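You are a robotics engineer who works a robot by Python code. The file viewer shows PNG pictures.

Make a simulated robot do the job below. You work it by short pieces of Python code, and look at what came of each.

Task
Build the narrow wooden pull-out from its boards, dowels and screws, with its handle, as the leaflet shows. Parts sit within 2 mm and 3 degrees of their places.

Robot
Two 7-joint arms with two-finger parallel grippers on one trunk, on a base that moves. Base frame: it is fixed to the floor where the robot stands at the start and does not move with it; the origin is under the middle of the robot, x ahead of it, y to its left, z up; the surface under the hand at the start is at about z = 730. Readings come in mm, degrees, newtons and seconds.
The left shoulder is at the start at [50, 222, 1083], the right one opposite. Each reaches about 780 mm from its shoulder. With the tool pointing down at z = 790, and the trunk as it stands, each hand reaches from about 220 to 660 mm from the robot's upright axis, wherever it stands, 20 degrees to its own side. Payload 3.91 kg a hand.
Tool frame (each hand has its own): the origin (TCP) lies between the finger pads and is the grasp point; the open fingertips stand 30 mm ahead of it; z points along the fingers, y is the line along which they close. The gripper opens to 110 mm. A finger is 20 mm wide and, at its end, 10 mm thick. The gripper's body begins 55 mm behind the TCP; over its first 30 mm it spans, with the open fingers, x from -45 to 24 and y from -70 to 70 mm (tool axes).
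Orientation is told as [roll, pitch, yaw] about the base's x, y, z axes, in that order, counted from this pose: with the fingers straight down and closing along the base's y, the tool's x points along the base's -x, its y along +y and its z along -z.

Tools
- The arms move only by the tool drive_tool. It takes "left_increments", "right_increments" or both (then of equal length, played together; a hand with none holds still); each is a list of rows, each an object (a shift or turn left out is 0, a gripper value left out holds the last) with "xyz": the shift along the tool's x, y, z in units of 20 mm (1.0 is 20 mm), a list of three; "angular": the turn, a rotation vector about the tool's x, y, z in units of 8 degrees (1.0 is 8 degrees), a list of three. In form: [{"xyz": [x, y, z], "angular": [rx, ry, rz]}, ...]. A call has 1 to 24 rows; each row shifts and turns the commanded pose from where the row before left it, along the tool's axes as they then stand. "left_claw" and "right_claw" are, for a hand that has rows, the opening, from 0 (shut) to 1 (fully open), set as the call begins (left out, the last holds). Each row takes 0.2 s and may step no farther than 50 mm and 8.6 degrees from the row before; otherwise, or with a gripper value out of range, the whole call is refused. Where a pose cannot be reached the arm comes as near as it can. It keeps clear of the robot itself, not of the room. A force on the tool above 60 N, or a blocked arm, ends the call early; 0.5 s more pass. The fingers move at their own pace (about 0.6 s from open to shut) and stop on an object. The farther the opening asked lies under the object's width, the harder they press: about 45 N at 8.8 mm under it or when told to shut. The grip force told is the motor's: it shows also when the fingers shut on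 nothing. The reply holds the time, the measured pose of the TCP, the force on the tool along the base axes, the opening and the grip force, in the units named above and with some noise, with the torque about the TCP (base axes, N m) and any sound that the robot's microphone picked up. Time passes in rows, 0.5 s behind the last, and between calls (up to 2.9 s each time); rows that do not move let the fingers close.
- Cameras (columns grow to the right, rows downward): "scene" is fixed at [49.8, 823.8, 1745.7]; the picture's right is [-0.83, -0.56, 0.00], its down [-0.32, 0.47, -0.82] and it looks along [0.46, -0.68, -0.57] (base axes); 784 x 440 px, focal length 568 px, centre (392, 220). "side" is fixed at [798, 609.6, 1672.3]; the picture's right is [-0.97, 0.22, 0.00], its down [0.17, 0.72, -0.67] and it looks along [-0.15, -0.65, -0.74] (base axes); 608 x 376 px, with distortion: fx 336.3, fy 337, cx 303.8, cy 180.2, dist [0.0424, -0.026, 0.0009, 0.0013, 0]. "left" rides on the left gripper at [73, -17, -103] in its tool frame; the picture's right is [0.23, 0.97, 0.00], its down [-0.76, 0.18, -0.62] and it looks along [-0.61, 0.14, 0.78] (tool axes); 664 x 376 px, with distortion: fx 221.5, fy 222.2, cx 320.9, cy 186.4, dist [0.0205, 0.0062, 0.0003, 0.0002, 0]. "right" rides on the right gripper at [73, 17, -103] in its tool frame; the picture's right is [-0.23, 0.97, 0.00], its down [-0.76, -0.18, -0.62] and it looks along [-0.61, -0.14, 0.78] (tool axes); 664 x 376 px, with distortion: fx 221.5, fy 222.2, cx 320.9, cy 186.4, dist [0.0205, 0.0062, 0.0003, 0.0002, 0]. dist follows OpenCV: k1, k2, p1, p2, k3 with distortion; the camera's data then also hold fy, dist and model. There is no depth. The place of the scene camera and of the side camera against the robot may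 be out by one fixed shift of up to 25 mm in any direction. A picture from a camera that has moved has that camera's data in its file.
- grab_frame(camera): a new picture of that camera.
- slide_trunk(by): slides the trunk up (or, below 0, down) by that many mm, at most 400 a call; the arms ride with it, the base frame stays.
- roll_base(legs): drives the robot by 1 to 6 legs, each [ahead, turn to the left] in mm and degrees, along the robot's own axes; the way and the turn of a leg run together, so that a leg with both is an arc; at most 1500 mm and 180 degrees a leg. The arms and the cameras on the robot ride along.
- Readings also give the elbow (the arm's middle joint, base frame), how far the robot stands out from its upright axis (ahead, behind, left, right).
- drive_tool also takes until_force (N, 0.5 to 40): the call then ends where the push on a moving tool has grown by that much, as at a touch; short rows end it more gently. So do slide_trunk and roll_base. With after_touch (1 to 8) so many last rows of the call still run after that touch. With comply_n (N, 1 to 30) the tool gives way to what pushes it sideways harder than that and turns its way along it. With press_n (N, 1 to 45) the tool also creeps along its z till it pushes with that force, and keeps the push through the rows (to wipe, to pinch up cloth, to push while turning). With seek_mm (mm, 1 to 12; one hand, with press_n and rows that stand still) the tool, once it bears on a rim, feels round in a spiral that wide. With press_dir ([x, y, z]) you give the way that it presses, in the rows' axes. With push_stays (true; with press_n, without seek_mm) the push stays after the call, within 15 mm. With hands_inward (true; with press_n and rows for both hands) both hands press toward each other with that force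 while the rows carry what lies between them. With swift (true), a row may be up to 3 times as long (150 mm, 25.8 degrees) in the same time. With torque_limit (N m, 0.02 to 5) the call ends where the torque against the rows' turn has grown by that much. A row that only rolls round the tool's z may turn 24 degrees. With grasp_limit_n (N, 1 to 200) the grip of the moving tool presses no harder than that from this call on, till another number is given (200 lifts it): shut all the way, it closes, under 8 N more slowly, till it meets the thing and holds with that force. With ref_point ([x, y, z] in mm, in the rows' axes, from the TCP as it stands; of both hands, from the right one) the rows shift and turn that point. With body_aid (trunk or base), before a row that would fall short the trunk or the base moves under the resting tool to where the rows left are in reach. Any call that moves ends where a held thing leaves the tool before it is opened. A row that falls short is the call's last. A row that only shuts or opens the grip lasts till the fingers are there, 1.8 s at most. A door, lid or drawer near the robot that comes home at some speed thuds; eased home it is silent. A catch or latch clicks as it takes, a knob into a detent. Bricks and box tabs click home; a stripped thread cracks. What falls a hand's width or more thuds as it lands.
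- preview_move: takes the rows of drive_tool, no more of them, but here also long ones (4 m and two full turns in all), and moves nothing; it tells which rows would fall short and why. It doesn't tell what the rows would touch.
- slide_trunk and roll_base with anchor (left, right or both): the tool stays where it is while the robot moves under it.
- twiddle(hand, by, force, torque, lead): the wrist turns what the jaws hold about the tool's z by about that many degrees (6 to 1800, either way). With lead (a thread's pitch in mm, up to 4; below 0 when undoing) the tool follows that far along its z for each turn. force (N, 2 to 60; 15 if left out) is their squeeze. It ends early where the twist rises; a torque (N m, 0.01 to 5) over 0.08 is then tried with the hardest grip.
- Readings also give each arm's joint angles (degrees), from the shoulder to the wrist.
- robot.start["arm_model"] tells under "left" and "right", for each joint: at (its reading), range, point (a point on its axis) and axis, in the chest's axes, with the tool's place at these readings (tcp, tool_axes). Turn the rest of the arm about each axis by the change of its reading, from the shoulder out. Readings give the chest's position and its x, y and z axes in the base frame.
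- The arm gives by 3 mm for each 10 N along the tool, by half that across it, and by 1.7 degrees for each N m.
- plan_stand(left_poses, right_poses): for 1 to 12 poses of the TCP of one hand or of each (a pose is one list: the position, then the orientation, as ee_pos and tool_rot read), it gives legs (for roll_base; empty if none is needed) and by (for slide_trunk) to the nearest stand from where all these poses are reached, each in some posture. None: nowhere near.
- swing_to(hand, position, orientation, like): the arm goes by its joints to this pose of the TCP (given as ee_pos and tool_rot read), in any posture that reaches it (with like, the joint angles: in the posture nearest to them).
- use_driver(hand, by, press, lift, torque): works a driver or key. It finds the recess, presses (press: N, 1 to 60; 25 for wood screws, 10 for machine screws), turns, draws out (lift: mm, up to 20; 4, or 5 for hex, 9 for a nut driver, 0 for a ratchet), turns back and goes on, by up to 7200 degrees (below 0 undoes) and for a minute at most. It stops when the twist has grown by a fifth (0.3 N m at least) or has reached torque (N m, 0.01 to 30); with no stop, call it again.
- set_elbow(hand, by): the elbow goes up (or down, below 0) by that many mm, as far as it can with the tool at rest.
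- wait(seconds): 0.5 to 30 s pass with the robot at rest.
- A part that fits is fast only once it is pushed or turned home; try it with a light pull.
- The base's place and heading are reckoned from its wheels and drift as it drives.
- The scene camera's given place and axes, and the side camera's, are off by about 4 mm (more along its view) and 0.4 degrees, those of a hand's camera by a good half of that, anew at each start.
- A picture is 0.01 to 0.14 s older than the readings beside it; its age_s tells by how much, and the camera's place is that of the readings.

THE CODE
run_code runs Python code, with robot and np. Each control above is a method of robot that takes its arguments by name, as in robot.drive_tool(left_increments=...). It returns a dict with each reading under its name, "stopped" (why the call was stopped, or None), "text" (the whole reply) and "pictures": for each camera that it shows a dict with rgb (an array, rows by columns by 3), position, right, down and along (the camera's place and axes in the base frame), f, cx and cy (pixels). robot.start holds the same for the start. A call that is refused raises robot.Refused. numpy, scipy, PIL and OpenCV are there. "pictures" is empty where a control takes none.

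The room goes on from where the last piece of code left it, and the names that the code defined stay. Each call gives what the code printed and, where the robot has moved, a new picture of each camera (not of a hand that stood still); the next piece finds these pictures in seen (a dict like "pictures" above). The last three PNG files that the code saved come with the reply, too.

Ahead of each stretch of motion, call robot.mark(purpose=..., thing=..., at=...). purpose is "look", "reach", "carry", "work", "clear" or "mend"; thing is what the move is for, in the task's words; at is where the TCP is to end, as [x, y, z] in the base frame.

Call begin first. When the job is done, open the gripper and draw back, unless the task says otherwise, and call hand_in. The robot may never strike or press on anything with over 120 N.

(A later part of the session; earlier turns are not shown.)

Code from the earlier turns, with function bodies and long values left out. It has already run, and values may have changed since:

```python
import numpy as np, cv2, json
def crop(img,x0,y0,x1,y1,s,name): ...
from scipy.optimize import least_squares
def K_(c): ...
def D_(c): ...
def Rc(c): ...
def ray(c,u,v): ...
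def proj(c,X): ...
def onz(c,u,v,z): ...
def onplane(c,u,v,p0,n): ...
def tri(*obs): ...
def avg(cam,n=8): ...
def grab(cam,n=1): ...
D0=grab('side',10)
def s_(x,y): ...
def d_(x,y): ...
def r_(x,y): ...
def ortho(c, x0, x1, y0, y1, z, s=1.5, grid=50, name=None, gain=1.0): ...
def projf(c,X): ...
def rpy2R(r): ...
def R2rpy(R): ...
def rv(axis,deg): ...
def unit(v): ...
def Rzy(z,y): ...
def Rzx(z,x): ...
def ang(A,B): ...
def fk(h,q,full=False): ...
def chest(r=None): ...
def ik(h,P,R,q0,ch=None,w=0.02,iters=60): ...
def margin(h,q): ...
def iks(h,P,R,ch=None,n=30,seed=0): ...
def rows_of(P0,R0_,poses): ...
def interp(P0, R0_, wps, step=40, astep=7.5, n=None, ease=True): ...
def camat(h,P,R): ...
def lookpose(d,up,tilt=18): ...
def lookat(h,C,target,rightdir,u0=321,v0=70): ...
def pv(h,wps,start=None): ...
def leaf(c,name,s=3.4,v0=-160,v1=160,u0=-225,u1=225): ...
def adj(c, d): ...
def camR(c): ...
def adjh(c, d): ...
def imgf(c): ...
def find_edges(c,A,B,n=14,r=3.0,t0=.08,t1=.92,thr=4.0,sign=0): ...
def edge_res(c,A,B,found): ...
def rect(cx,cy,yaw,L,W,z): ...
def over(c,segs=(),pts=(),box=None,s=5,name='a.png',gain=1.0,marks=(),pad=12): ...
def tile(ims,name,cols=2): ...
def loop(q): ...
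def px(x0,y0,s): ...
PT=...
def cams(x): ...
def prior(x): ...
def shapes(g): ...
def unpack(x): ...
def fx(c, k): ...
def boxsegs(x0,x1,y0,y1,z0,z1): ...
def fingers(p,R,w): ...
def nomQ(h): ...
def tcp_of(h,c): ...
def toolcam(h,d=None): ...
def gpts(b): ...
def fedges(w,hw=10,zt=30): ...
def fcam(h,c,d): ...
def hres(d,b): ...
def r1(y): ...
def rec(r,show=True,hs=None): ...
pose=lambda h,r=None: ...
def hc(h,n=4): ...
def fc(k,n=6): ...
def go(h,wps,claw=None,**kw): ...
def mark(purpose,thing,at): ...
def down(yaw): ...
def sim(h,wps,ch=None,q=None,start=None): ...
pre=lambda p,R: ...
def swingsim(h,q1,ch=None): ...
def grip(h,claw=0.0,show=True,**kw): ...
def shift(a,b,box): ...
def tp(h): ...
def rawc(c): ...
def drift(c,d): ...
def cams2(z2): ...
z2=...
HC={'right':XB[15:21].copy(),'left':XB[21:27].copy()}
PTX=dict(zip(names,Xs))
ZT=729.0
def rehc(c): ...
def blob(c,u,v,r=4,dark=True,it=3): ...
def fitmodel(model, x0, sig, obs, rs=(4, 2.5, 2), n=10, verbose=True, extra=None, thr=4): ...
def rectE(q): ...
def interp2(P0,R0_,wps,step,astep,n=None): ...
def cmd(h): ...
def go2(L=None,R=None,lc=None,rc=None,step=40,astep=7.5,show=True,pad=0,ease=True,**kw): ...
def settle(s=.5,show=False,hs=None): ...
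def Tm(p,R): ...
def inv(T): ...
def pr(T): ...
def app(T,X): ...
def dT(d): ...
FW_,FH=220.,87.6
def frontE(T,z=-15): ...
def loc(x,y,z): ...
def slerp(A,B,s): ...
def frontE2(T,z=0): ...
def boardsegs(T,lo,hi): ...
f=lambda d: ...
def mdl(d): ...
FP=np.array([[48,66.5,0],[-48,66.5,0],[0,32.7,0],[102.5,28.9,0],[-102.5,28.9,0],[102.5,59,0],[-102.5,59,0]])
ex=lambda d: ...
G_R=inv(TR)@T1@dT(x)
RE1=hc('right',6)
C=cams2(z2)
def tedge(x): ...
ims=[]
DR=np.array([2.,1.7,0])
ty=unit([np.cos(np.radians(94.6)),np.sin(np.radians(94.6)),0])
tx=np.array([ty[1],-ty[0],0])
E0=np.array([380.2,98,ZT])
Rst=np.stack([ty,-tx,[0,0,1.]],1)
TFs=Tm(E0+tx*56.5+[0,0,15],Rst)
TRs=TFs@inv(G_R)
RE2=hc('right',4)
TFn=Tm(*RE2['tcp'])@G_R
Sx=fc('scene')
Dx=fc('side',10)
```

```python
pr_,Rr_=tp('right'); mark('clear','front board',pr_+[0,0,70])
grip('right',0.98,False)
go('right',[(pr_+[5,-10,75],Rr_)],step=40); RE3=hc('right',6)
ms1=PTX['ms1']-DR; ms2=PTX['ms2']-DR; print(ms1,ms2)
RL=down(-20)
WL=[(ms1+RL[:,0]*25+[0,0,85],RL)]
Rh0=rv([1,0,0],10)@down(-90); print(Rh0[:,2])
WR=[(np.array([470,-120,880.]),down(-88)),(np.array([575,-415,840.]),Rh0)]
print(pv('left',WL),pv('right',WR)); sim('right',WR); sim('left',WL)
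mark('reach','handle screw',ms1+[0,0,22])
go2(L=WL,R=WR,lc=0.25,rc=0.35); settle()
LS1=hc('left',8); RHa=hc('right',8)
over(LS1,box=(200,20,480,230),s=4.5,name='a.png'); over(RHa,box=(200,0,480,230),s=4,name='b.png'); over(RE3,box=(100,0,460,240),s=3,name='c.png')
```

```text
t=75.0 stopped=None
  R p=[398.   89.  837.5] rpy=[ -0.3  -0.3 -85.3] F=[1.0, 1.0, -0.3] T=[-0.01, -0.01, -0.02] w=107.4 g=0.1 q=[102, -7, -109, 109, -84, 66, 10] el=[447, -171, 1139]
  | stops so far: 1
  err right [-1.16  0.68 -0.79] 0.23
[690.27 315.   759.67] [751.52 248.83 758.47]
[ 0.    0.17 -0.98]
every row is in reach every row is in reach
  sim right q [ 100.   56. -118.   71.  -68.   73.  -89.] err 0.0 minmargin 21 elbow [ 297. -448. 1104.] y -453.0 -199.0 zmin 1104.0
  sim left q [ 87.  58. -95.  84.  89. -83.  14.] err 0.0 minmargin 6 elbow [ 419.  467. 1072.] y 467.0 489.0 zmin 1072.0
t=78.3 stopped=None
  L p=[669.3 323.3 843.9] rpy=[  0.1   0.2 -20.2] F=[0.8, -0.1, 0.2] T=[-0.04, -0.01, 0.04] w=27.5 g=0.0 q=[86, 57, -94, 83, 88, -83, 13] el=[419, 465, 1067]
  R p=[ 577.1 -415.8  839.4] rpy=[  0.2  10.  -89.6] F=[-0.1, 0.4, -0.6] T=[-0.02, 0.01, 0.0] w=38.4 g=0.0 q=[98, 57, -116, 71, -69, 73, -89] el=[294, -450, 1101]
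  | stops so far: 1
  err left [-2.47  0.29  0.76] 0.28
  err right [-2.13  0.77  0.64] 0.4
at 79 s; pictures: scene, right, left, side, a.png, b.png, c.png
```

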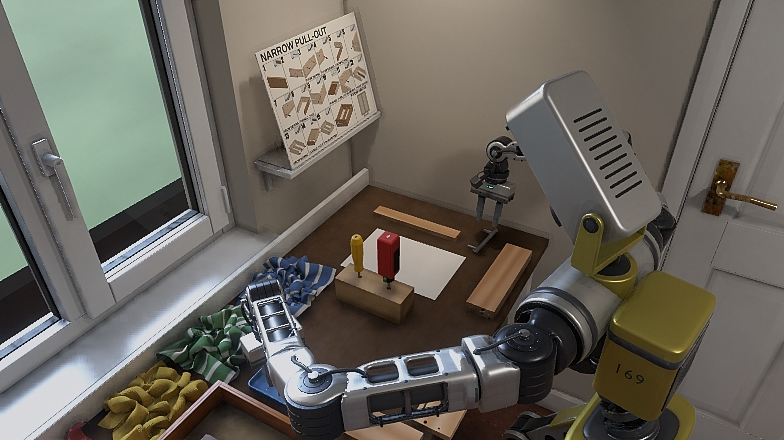

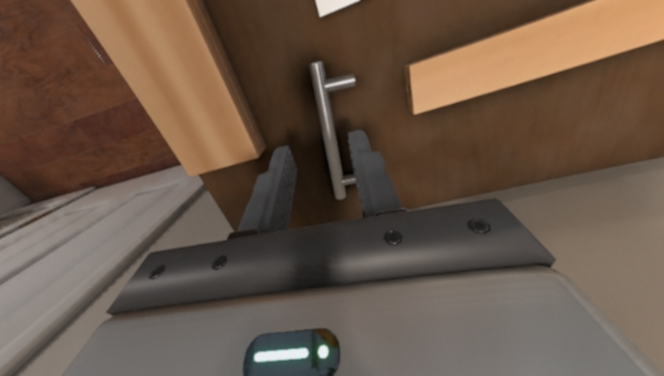

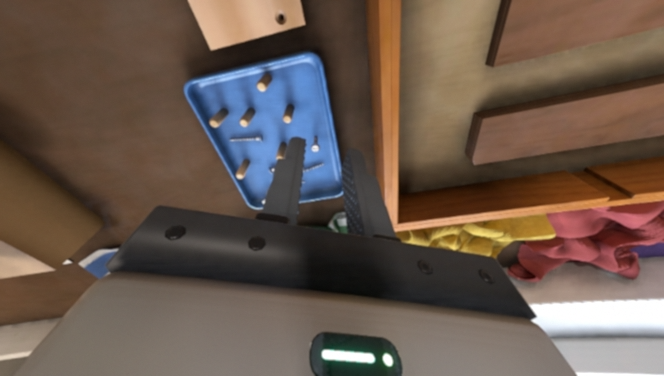

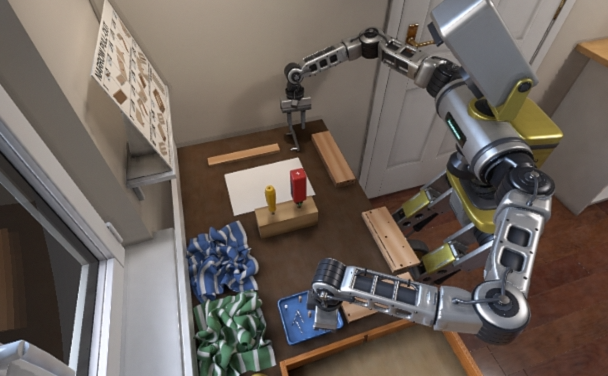

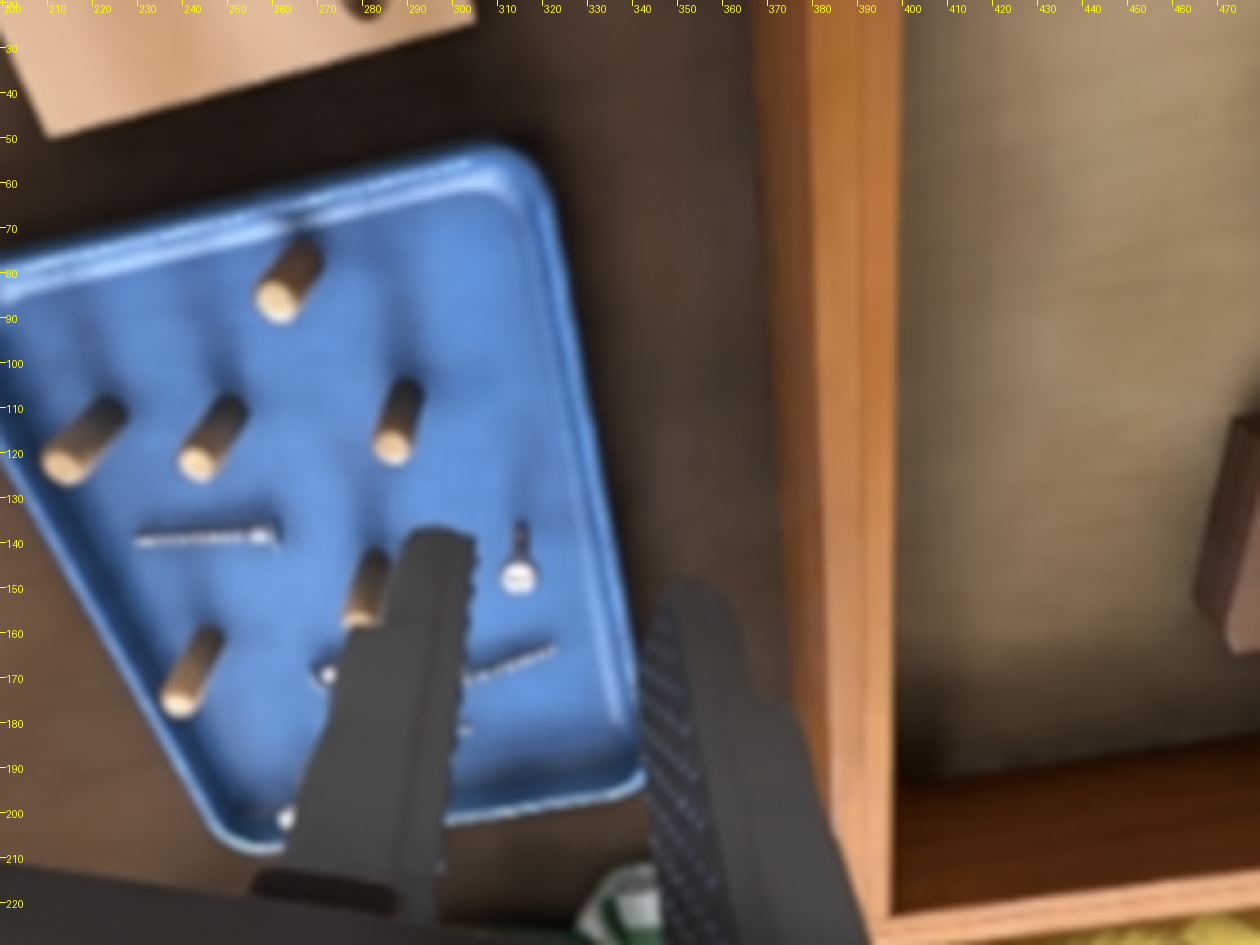

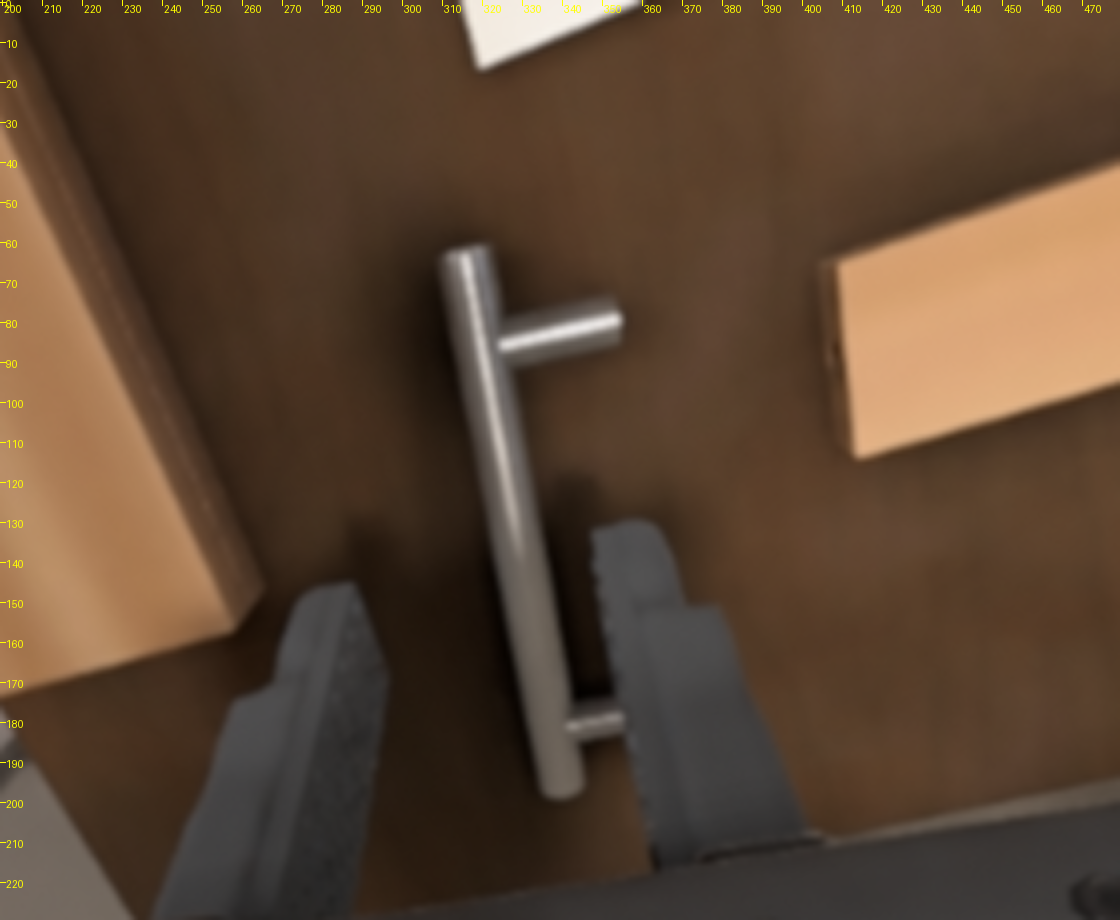

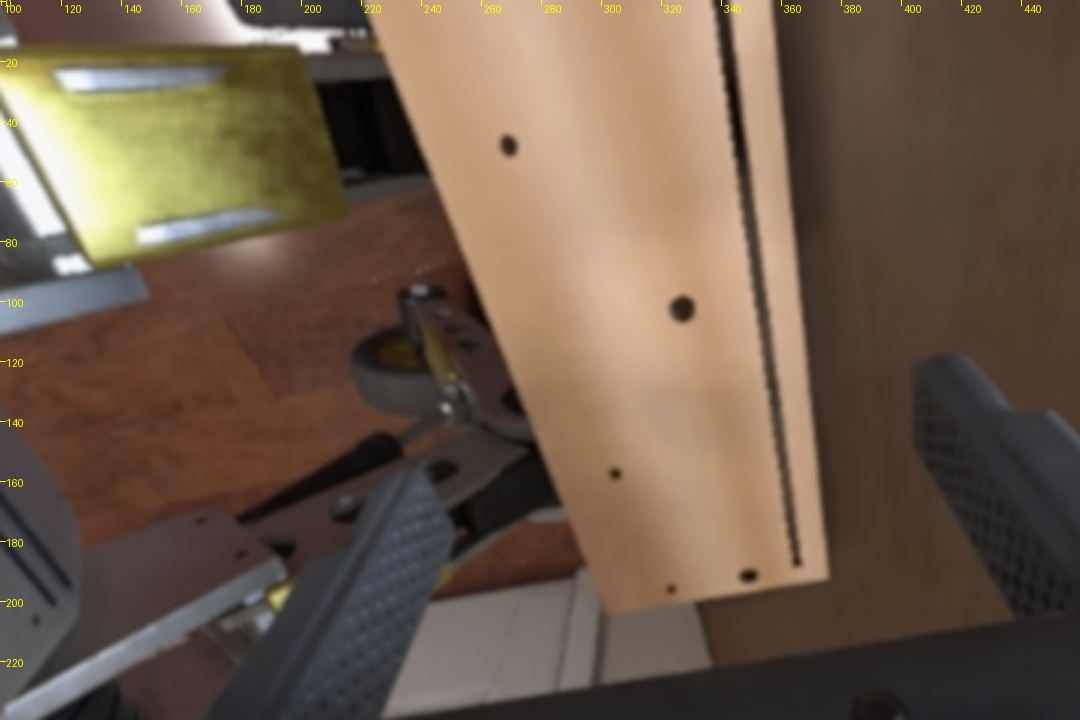

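```python
def cylE(c,A,B,r):
    A=np.array(A,float);B=np.array(B,float); a=unit(B-A); v=c['position']-A; v=v-a*(v@a); d=np.linalg.norm(v); v/=d; s=np.cross(a,v)
    o1=r*(s*np.sqrt(1-(r/d)**2)+v*r/d); o2=r*(-s*np.sqrt(1-(r/d)**2)+v*r/d); return (A+o1,B+o1),(A+o2,B+o2)
def circ(C_,n,r,k=24):
    n=unit(n); a=unit(np.cross(n,[1,.3,.1])); b=np.cross(n,a); t=np.linspace(0,2*np.pi,k); return np.array(C_)+r*(np.cos(t)[:,None]*a+np.sin(t)[:,None]*b)
hb=np.array([blob(RE3,*uv,r) for uv,r in(((269,48),5),((304,157),3),((326,102),6),((349,191),4),((323,196),2))])
P5=FP[[0,1,2,4,6]]
s=least_squares(lambda d:np.r_[((projf(RE3,app(TFn@dT(d),P5))-hb)/.3).ravel(),d/[4,4,3,.3,.3,2]],np.zeros(6)); print(s.x,s.fun[:10]); T=TFn@dT(s.x)
for uv in((332,203),(336,219)): print('edge w',app(inv(T),onplane(RE3,*uv,app(T,[0,0,-15]),T[:3,2])))
def HT(x): return Tm([x[0],x[1],ZT+x[3]],np.stack([rv([0,0,1],x[2])@[0,1,0],[0,0,1.],rv([0,0,1],x[2])@[1,0,0]],1))  # origin on bar axis, X along bar, Z along posts
def hmodel(c,T,rb,rp,lp,hl=68):
    E={}
    E['b0'],E['b1']=cylE(c,app(T,[-hl,0,0]),app(T,[hl,0,0]),rb)
    for s,k in((1,'p'),(-1,'q')): E[k+'0'],E[k+'1']=cylE(c,app(T,[48*s,0,rb]),app(T,[48*s,0,lp]),rp)
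    return E
def hsegs(c,T,rb,rp,lp,hl=68): return [np.array(v) for v in hmodel(c,T,rb,rp,lp,hl).values()]+[circ(app(T,[48*s,0,lp]),T[:3,2],rp) for s in(1,-1)]+[circ(app(T,[hl*s,0,0]),T[:3,0],rb) for s in(1,-1)]
a=onz(RHa,316,63,ZT+6);b=onz(RHa,339,195,ZT+6); pe=onz(RHa,353.5,79,ZT+6); print(a,b,pe,np.linalg.norm(a-b))
m=(a+b)/2; x0=[m[0],m[1],np.degrees(np.arctan2(*(a-b)[[1,0]]))-90,6,5]
xh=fitmodel(lambda x:hmodel(RHa,HT(x),x[3],x[4],34),x0,[3,3,2,1,1],[(RHa,'b0',(.25,.75)),(RHa,'b1',(.25,.75)),(RHa,'p0',(.2,.85)),(RHa,'p1',(.2,.85)),(RHa,'q0',(.15,.5)),(RHa,'q1',(.15,.5))],rs=(3,2),thr=2)
over(RHa,hsegs(RHa,HT(xh),xh[3],xh[4],34),box=(290,50,370,210),s=6.5,name='a.png',gain=1.3)
hd_=blob(LS1,314.5,147.5,5,dark=False); print(hd_,onz(LS1,*hd_,759),onz(LS1,315.2,135.5,ZT+2), tri((LS1,*hd_),(adj(cams2(z2)['LB1'],np.r_[-DR,0,0,0]),*PT['ms1'][0][1])))
```

```text
[-0.78 -2.05  0.8   0.02  0.04 -0.11] [ 0.02  0.16 -0.96 -0.12  0.36 -0.    0.3   0.07  0.22 -0.22]
edge w [-129.49   53.69  -15.  ]
edge w [-159.77   54.16  -15.  ]
[ 581.02 -359.76  735.  ] [ 576.43 -491.33  735.  ] [ 609.97 -378.62  735.  ] 131.6459480402407
fit [ 579.1  -426.     -1.07    5.98    4.75] [('b0', 10, 0.07, 0.41), ('b1', 10, -0.08, 0.3), ('p0', 1, 0.61, 0.0), ('p1', 5, 0.38, 0.19), ('q0', 8, -0.11, 0.12), ('q1', 4, -0.98, 0.28)]
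[314.78 148.02] [693.16 312.47 759.  ] [693.89 312.18 731.  ] (array([688.95, 313.42, 763.84]), [1.5, 1.5])
at 79 s; pictures: a.png
```

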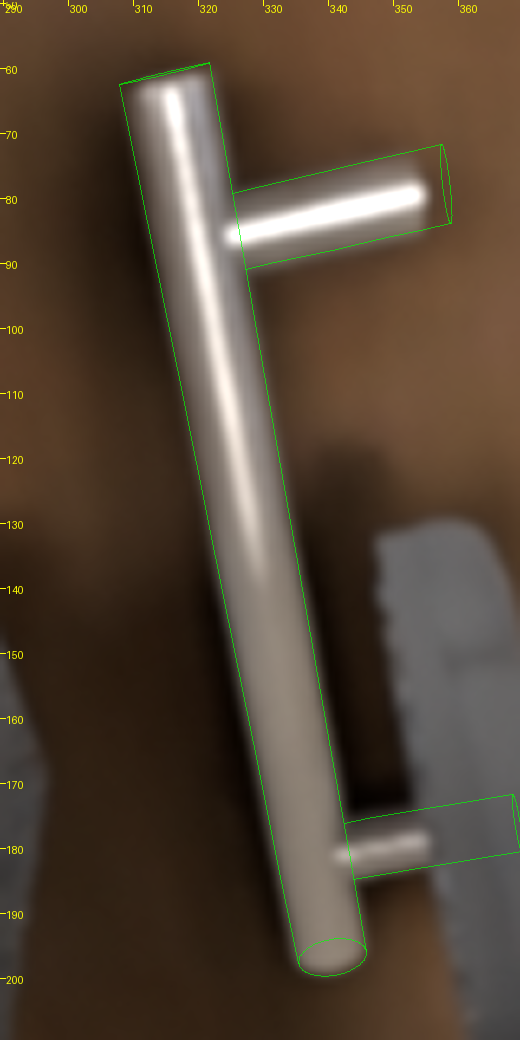

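```python
TH=HT(xh); Rh0=Rzx([0,0,-1],TH[:3,0]); Ph=app(TH,[-15,0,0]); Ph[2]=ZT+30
print(R2rpy(Rh0),Ph)
Ps=np.array([693.4,312.3,759.]); 
mark('reach','handle',Ph)
go2(L=[(Ps+[0,0,44],RL)],R=[(Ph+[0,0,14],Rh0)],lc=0.19,rc=0.27,step=30)
go('right',[(Ph+[0,0,-2],Rh0)],step=4,until_force=2.5,ease=False)
settle(show=True)
LS2=hc('left',8); RHb=hc('right',8)
hd_=blob(LS2,*projf(LS2,Ps)[0],6,dark=False); print(hd_,onz(LS2,*hd_,759),tri((LS2,*hd_),(LS1,314.78,148.02)))
tile([over(LS2,[circ(Ps,[0,0,1],4),circ(Ps-[0,0,28],[0,0,1],2)],box=(280,95,360,185),s=8,name=None),over(RHb,hsegs(RHb,TH,6,4.75,31,67),box=(270,0,410,230),s=4,name=None,gain=1.3)],'a.png')
```

```text
[  0.     0.   -91.07] [ 578.82 -441.    759.  ]
t=80.1 stopped=None
  L p=[695.5 312.6 802.3] rpy=[  0.2   0.2 -20.1] F=[0.5, 0.8, -0.4] T=[0.0, 0.01, 0.02] w=21.0 g=0.0 q=[82, 50, -96, 72, 89, -78, 10] el=[443, 436, 1052]
  R p=[ 579.9 -440.7  771.6] rpy=[  0.  -0. -91.] F=[0.4, -0.5, -0.6] T=[0.0, -0.04, -0.01] w=29.4 g=0.0 q=[94, 52, -123, 67, -75, 64, -86] el=[318, -436, 1083]
  | stops so far: 1
  err left [-2.12 -0.31  0.73] 0.33
  err right [-1.13 -0.3   1.4 ] 0.07
t=81.5 stopped=stopped in row 4 (right hand): the force on the tool changed by as much as was asked; the commanded pose now lies on the row's line, as far along as the tool got
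  R p=[ 580.  -439.8  759.4] rpy=[ -0.    0.1 -90.9] F=[-0.1, 0.1, 1.0] T=[0.03, 0.03, 0.01] w=29.4 g=0.0 q=[92, 51, -123, 66, -75, 62, -86] el=[320, -434, 1080]
  | stops so far: 1 | stopped in row 4 (right hand): the force on the tool changed by as much as was asked; the commanded pose now lies on the row's line, as far along as the tool got
  err right [-1.16 -1.2  -2.42] 0.19
t=82.0 stopped=None
  L p=[695.4 312.7 802.4] rpy=[  0.2   0.2 -20.1] F=[0.1, -0.4, -0.5] T=[0.02, 0.0, -0.01] w=21.0 g=0.0 q=[82, 50, -96, 73, 89, -78, 10] el=[441, 439, 1053]
  R p=[ 579.8 -439.9  759.4] rpy=[ -0.    0.1 -90.9] F=[-0.4, 0.1, 0.4] T=[-0.01, -0.04, -0.01] w=29.4 g=0.1 q=[92, 51, -123, 66, -75, 62, -86] el=[320, -434, 1080]
  | stops so far: 1
[323.25 142.41] [692.93 312.87 759.  ] (array([688.71, 313.3 , 767.2 ]), [0.0, 0.0])
at 82 s; pictures: scene, right, left, side, a.png
```

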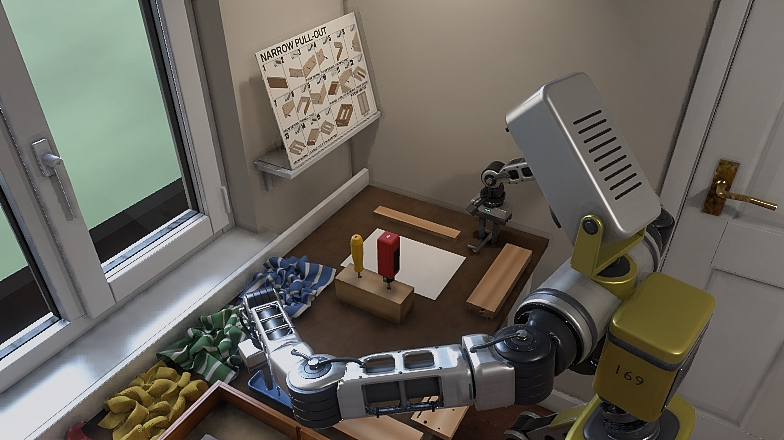

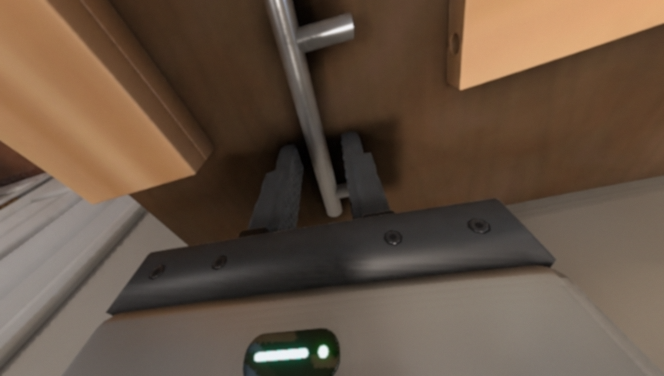

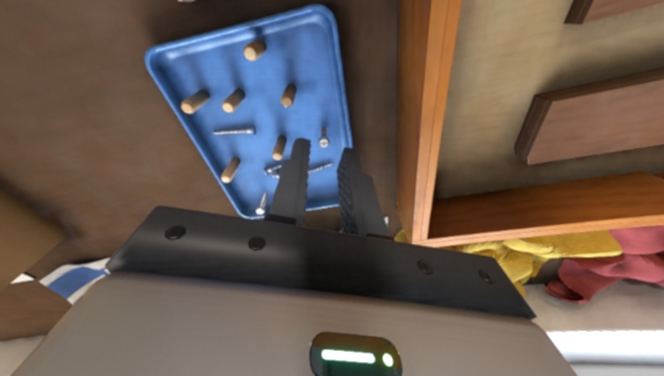

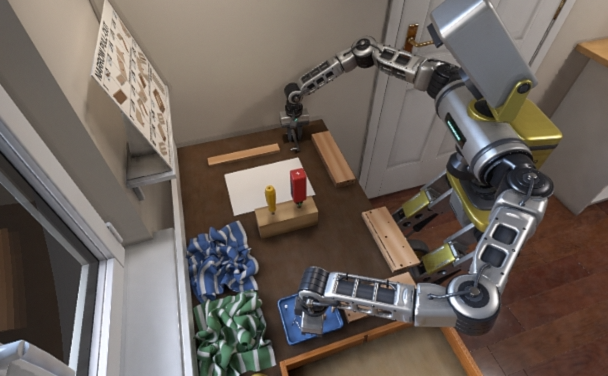

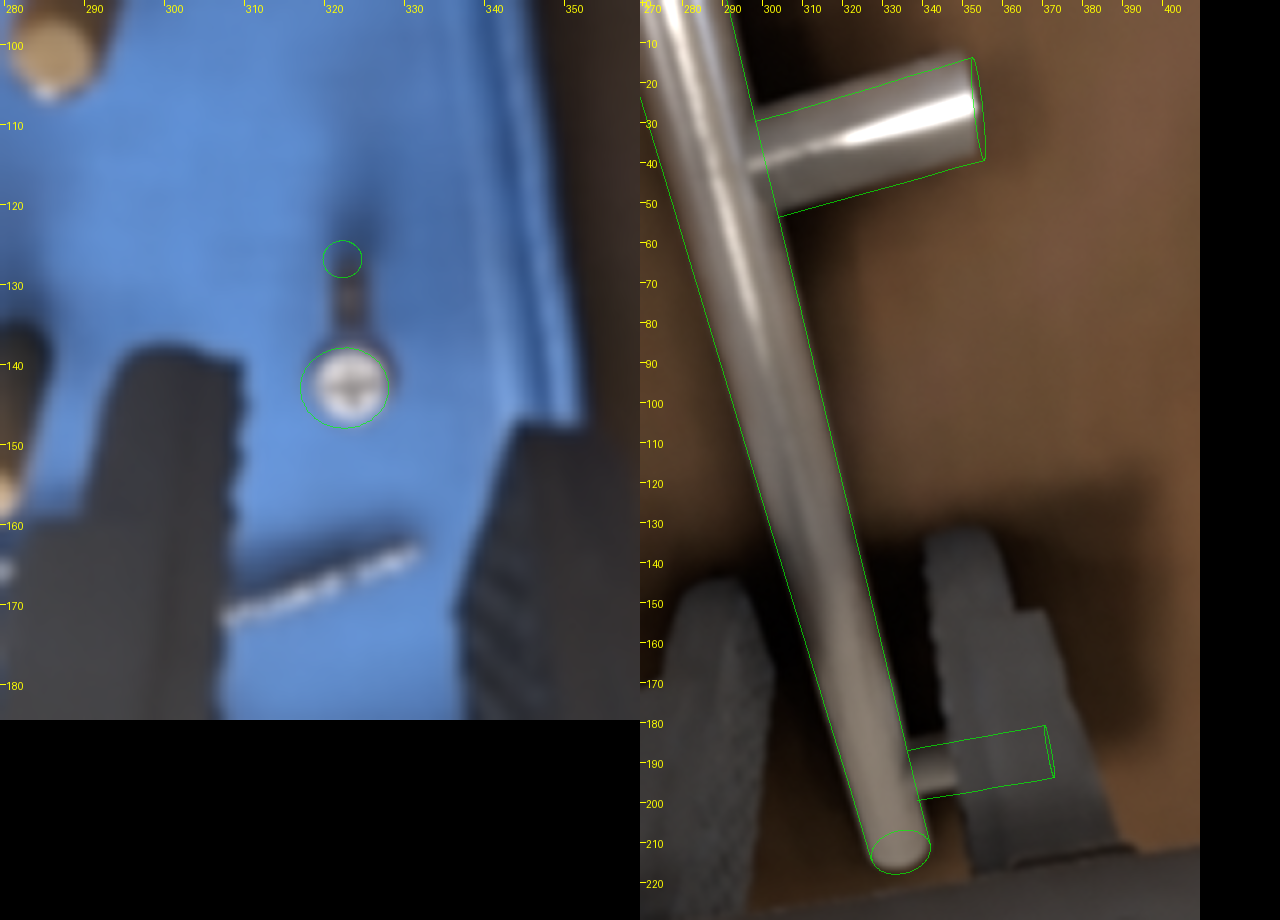

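```python
def terr(h):
    p,R=tp(h); c,Rc_=cmd(h); return c-p,Rc_@R.T
def fine(h,wps,rot=True,**kw):
    e,Q=terr(h); return go(h,[(np.array(p)+e,(Q@R if rot else R)) for p,R in wps],**kw)
Ps=np.array([693.0,312.9,759.])
eL,QL=terr('left'); pr_,Rr_=tp('right')
go2(L=[(Ps+[0,0,23]+eL,QL@RL)],R=[(pr_+[-.5,0,.5],Rr_)],rc=0.0,step=11)
settle(show=True); LS3=hc('left',6); RHc=hc('right',8)
over(LS3,[circ(Ps,[0,0,1],4),circ(Ps-[0,0,28],[0,0,1],2)],box=(280,115,370,200),s=8,name='a.png')
```

```text
t=83.0 stopped=None
  L p=[692.1 313.9 781.7] rpy=[  0.2   0.1 -20.1] F=[0.1, -1.0, -0.1] T=[-0.01, 0.0, -0.01] w=21.0 g=0.0 q=[80, 50, -96, 72, 88, -76, 10] el=[445, 434, 1042]
  R p=[ 578.6 -441.   761. ] rpy=[  0.1   0.  -91.1] F=[-0.1, 0.0, -0.2] T=[0.05, 0.0, 0.02] w=10.9 g=45.4 q=[92, 51, -123, 66, -75, 62, -86] el=[318, -437, 1079]
  | stops so far: 1
  err left [-1.12 -1.39  0.94] 0.61
  err right [ 0.64  1.09 -1.05] 0.22
t=83.5 stopped=None
  L p=[692.2 314.1 781.5] rpy=[  0.2   0.1 -20.1] F=[0.3, -1.4, -0.1] T=[0.03, -0.01, -0.01] w=21.0 g=0.0 q=[80, 50, -96, 72, 88, -76, 10] el=[443, 438, 1041]
  R p=[ 578.6 -441.   761. ] rpy=[  0.1   0.  -91.1] F=[-1.1, 0.6, 0.0] T=[0.0, -0.02, 0.0] w=10.9 g=45.2 q=[92, 51, -123, 66, -75, 62, -86] el=[318, -437, 1079]
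  | stops so far: 1
at 84 s; pictures: scene, right, left, side, a.png
```

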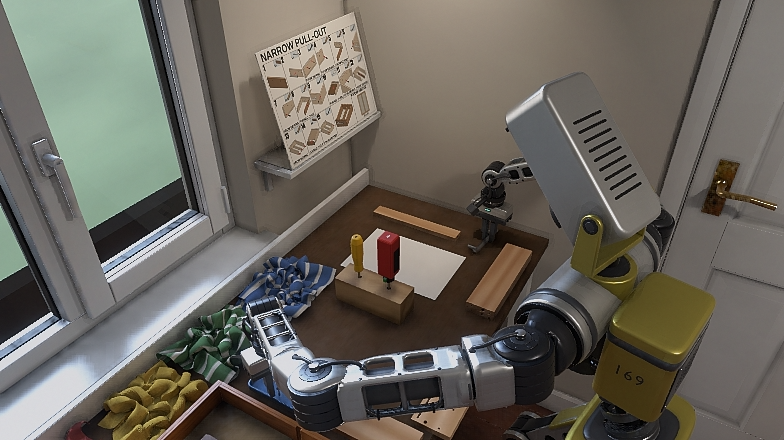

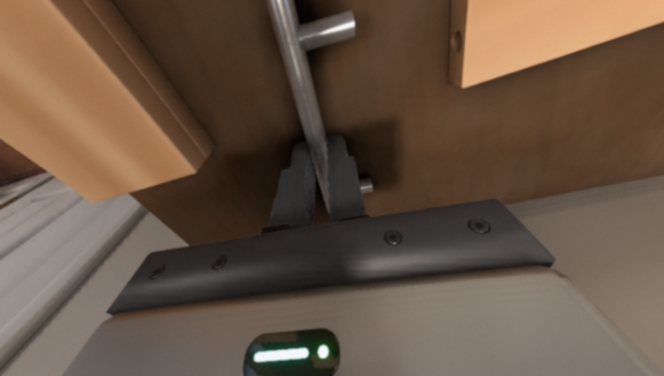

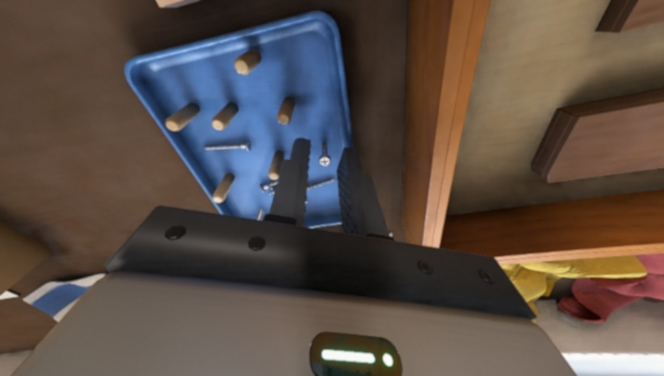

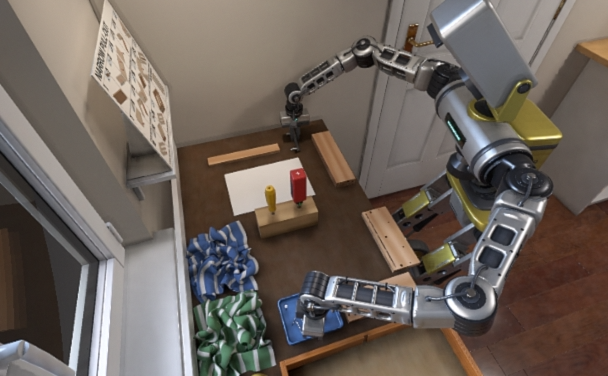

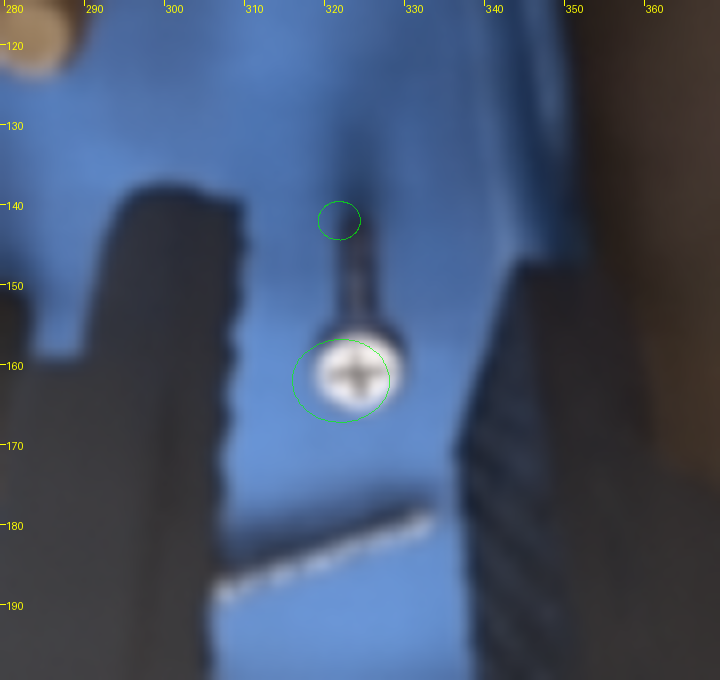

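```python
def tc(c):  # the picture's camera in its tool frame
    t=toolcam(c['h'],HC[c['h']]); t['rgb']=c['rgb']; t['rgbf']=imgf(c); return t
print(onz(tc(LS3),324.3,161,22.5))
mark('reach','handle screw',Ps+[0,0,23])
grip('left',0.0,grasp_limit_n=15); LS4=hc('left',6)
pl,Rl=cmd('left'); pr_,Rr_=cmd('right')
go2(L=[(pl+[0,0,45],Rl)],R=[(pr_+[0,4,45],Rr_)],step=20)
r=settle(1.0); print(r['right_mean force'],r['left_mean force'])
LS5=hc('left',8); RHd=hc('right',8)
tile([over(c,box=(290,115,360,190),s=8,name=None) for c in(LS4,LS5)],'a.png')
```

```text
[-0.04  0.25 22.5 ]
t=84.7 stopped=None
  L p=[692.4 314.3 780.6] rpy=[  0.   -0.1 -20. ] F=[-0.7, -0.8, 0.4] T=[0.0, -0.02, -0.01] w=6.9 g=30.9 q=[80, 50, -96, 72, 88, -75, 10] el=[443, 437, 1046]
  | stops so far: 1
t=85.9 stopped=None
  L p=[691.9 314.4 826.2] rpy=[ -0.1  -0.2 -20.1] F=[-0.6, 0.0, -0.9] T=[-0.03, -0.01, 0.02] w=6.9 g=31.3 q=[84, 52, -93, 75, 88, -81, 11] el=[438, 444, 1060]
  R p=[ 579.2 -436.3  805.9] rpy=[  0.   0. -91.] F=[0.7, 0.1, -0.7] T=[0.04, -0.02, 0.02] w=10.9 g=45.0 q=[98, 54, -122, 71, -76, 68, -84] el=[309, -442, 1098]
  | stops so far: 1
  err left [-0.98 -1.95  1.42] 0.23
  err right [ 0.1   0.38 -0.96] 0.16
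[0.0, 0.12, -1.16] [-0.11, -0.02, 0.06]
at 87 s; pictures: scene, right, left, side, a.png
```

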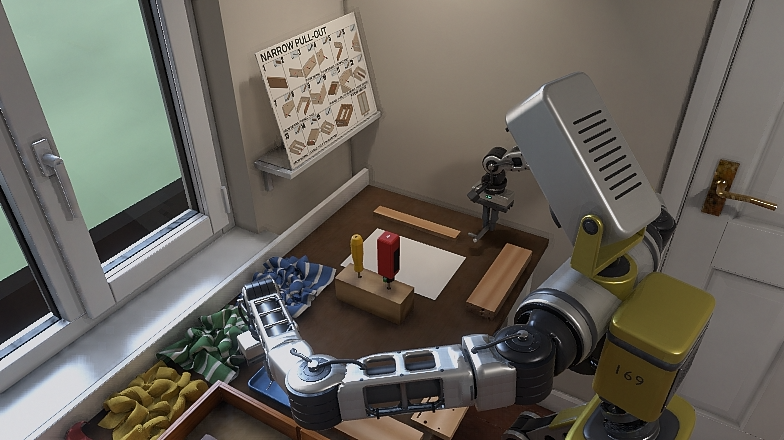

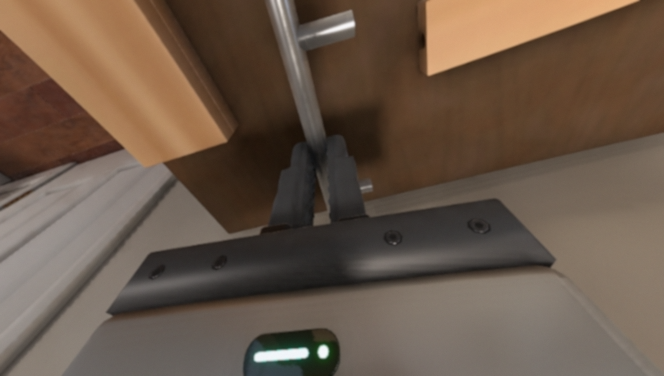

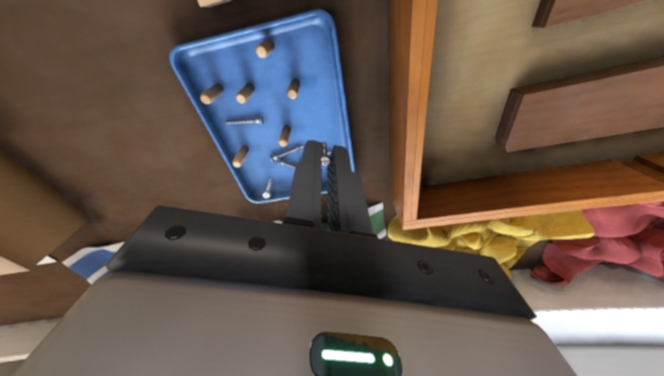

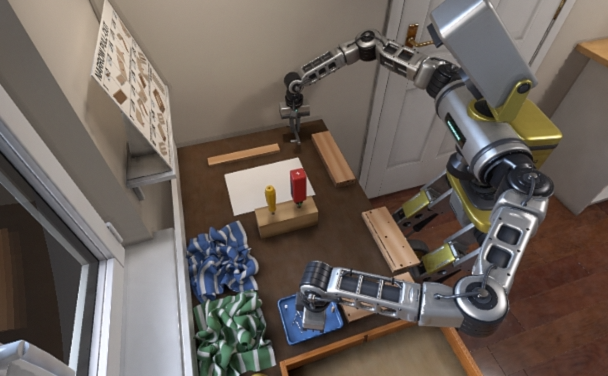

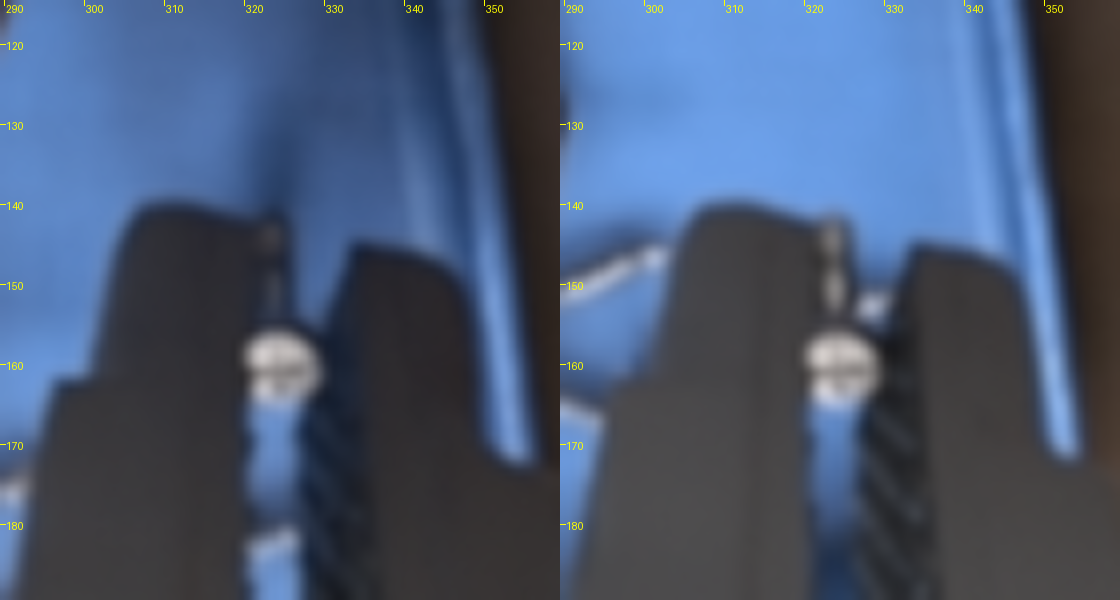

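```python
TFn=TFn@dT([-0.4,-1,0,0,0,0]); TFn[2,3]=ZT+15
SL=50.5
H2=app(TFn,FP[1]); H1=app(TFn,FP[0]); print(H1,H2)
W=[(np.array([560,200,850.]),RL),(H2+[0,0,SL+14],RL)]
print(pv('left',W)); sim('left',W)
mark('carry','handle screw',H2+[0,0,SL-16])
go('left',W); settle(); LS6=hc('left',8)
over(LS6,pts=app(TFn,FP),box=(150,20,500,220),s=3.6,name='a.png'); over(LS6,pts=app(TFn,FP),box=(300,115,350,170),s=12,name='b.png')
```

```text
[366.06 144.29 744.02] [373.7   48.6  744.43]
every row is in reach
  sim left q [ 77.  22. -99. 133.  72. -88.  99.] err 0.0 minmargin 11 elbow [ 499.  308. 1017.] y 308.0 462.0 zmin 1017.0
t=90.0 stopped=None
  L p=[374.7  50.5 807.9] rpy=[ -0.    0.2 -20.1] F=[0.2, 0.8, 0.1] T=[0.02, 0.02, 0.01] w=6.9 g=31.4 q=[77, 23, -100, 132, 72, -87, 99] el=[499, 309, 1016]
  | stops so far: 1
  err left [-1.04 -1.85  1.01] 0.22
at 90 s; pictures: scene, left, side, a.png, b.png
```

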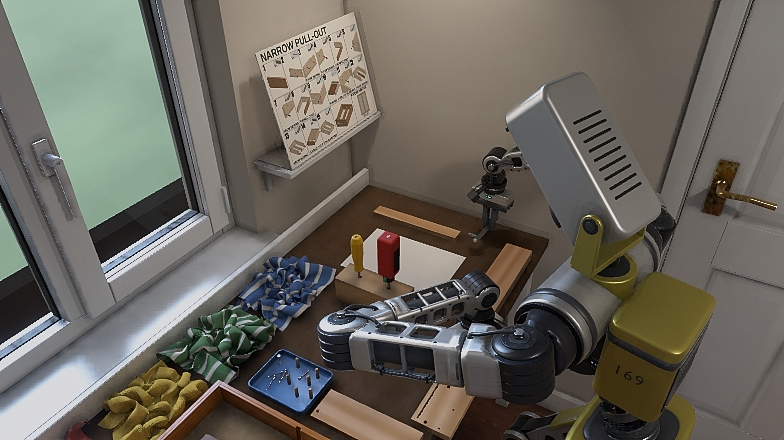

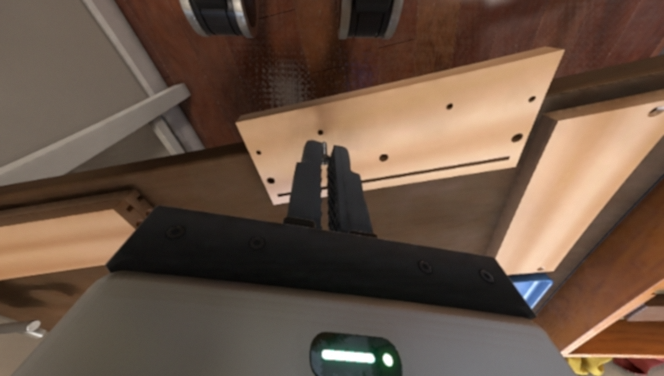

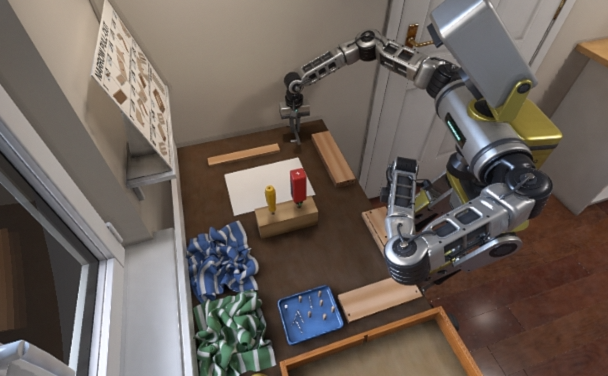

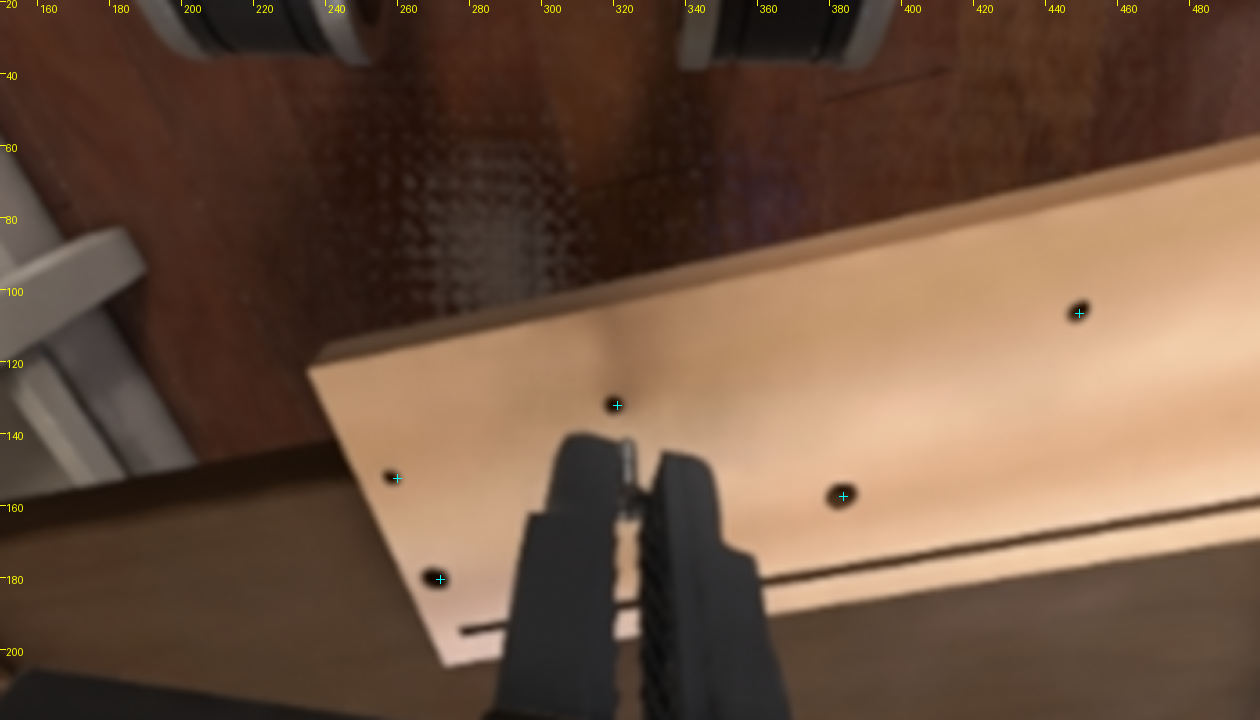

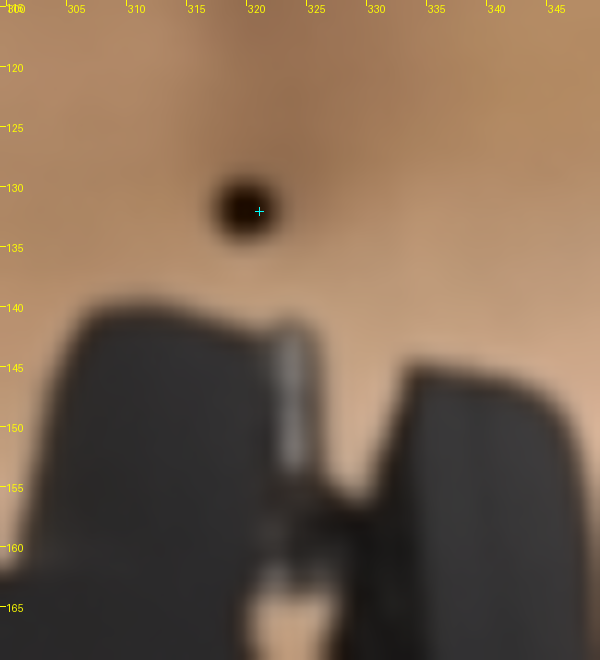

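```python
FR=[2.3,2.3,4,4,4,2.3,2.3]
def pnp_front(c,Tg,idx=range(7),P=None,Rr=None,show=True,sig=(5,5,5,.35,.35,2)):
    # Tg: guess in the camera's frame of reference
    P=FP if P is None else P; Rr=FR if Rr is None else Rr; idx=list(idx); T=Tg.copy()
    for it in range(2):
        X=app(T,P[idx]); uv=projf(c,X); rr=[int(np.ceil(np.linalg.norm(projf(c,circ(x,T[:3,2],Rr[i]))-u,axis=1).max()+1.5+(1-it)*1.5)) for x,u,i in zip(X,uv,idx)]
        hb=np.array([blob(c,*u,r) for u,r in zip(uv,rr)]); sg=np.array([.2 if Rr[i]<3 else .35 for i in idx])
        s=least_squares(lambda d:np.r_[((projf(c,app(Tg@dT(d),P[idx]))-hb)/sg[:,None]).ravel(),d/np.array(sig)],np.zeros(6),loss='soft_l1'); T=Tg@dT(s.x)
    if show: print('pnp',s.x.round(2),'res px',(projf(c,app(T,P[idx]))-hb).round(1).tolist())
    return T,dict(zip(idx,hb))
def intool(c,T): return inv(Tm(*c['tcp']))@T
t6=tc(LS6); Tt,hb=pnp_front(t6,intool(LS6,TFn))
hole=onplane(t6,*hb[1],Tt[:3,3],Tt[:3,2]); tip=onz(t6,323.8,143.2,SL); print(hole,app(Tt,FP[1]),tip,onz(t6,324.3,160.8,22.5),Tt[:3,2])
print([app(inv(Tt),onplane(t6,*hb[i],Tt[:3,3],Tt[:3,2])).round(2) for i in hb])
def rel(h,d,dR=None,**kw):
    p,R=cmd(h); return go(h,[(p+R@np.array(d,float),R if dR is None else R@dR)],**kw)
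d=hole-tip; d[2]-=3; print(d)
rel('left',d,step=12); settle(); LS7=hc('left',8); t7=tc(LS7)
Tt7,hb=pnp_front(t7,Tm(-d,np.eye(3))@Tt,idx=[0,2,3,4,5,6]); print(app(Tt7,FP[1])-tip)
over(t7,[circ(app(Tt7,FP[1]),[0,0,1],2.25),circ(tip,[0,0,1],2)],box=(305,125,345,165),s=16,name='b.png')
```

```text
pnp [-0.59  1.19  1.16  0.12 -0.15  0.18] res px [[0.1, -0.4], [-0.2, -0.3], [-0.1, -0.0], [0.0, 0.2], [0.2, 0.2], [-0.0, 0.2], [0.1, 0.2]]
[ 0.78 -3.04 62.52] [ 0.99 -3.24 62.52] [-1.89  0.56 50.5 ] [ 0.1   0.21 22.5 ] [-0.  0. -1.]
[array([47.97, 66.25, -0.  ]), array([-47.9 ,  66.23,  -0.  ]), array([ 0.07, 32.64,  0.  ]), array([102.45,  29.05,   0.  ]), array([-102.64,   29.13,   -0.  ]), array([102.49,  59.11,   0.  ]), array([-102.48,   59.2 ,   -0.  ])]
[ 2.67 -3.6   9.02]
t=91.1 stopped=None
  L p=[371.6  48.5 796.9] rpy=[  0.2   0.3 -19.9] F=[-0.1, -0.3, 0.7] T=[0.01, 0.0, 0.0] w=6.9 g=30.7 q=[76, 22, -101, 132, 70, -87, 99] el=[496, 304, 1009]
  | stops so far: 1
  err left [-1.61 -2.32  3.01] 0.33
pnp [ 0.63 -0.12 -0.08  0.   -0.09  0.  ] res px [[0.0, -0.4], [-0.2, -0.1], [0.0, 0.1], [0.0, -0.0], [-0.0, 0.1], [0.0, 0.1]]
[0.36 0.43 3.15]
at 92 s; pictures: scene, left, side, b.png
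```

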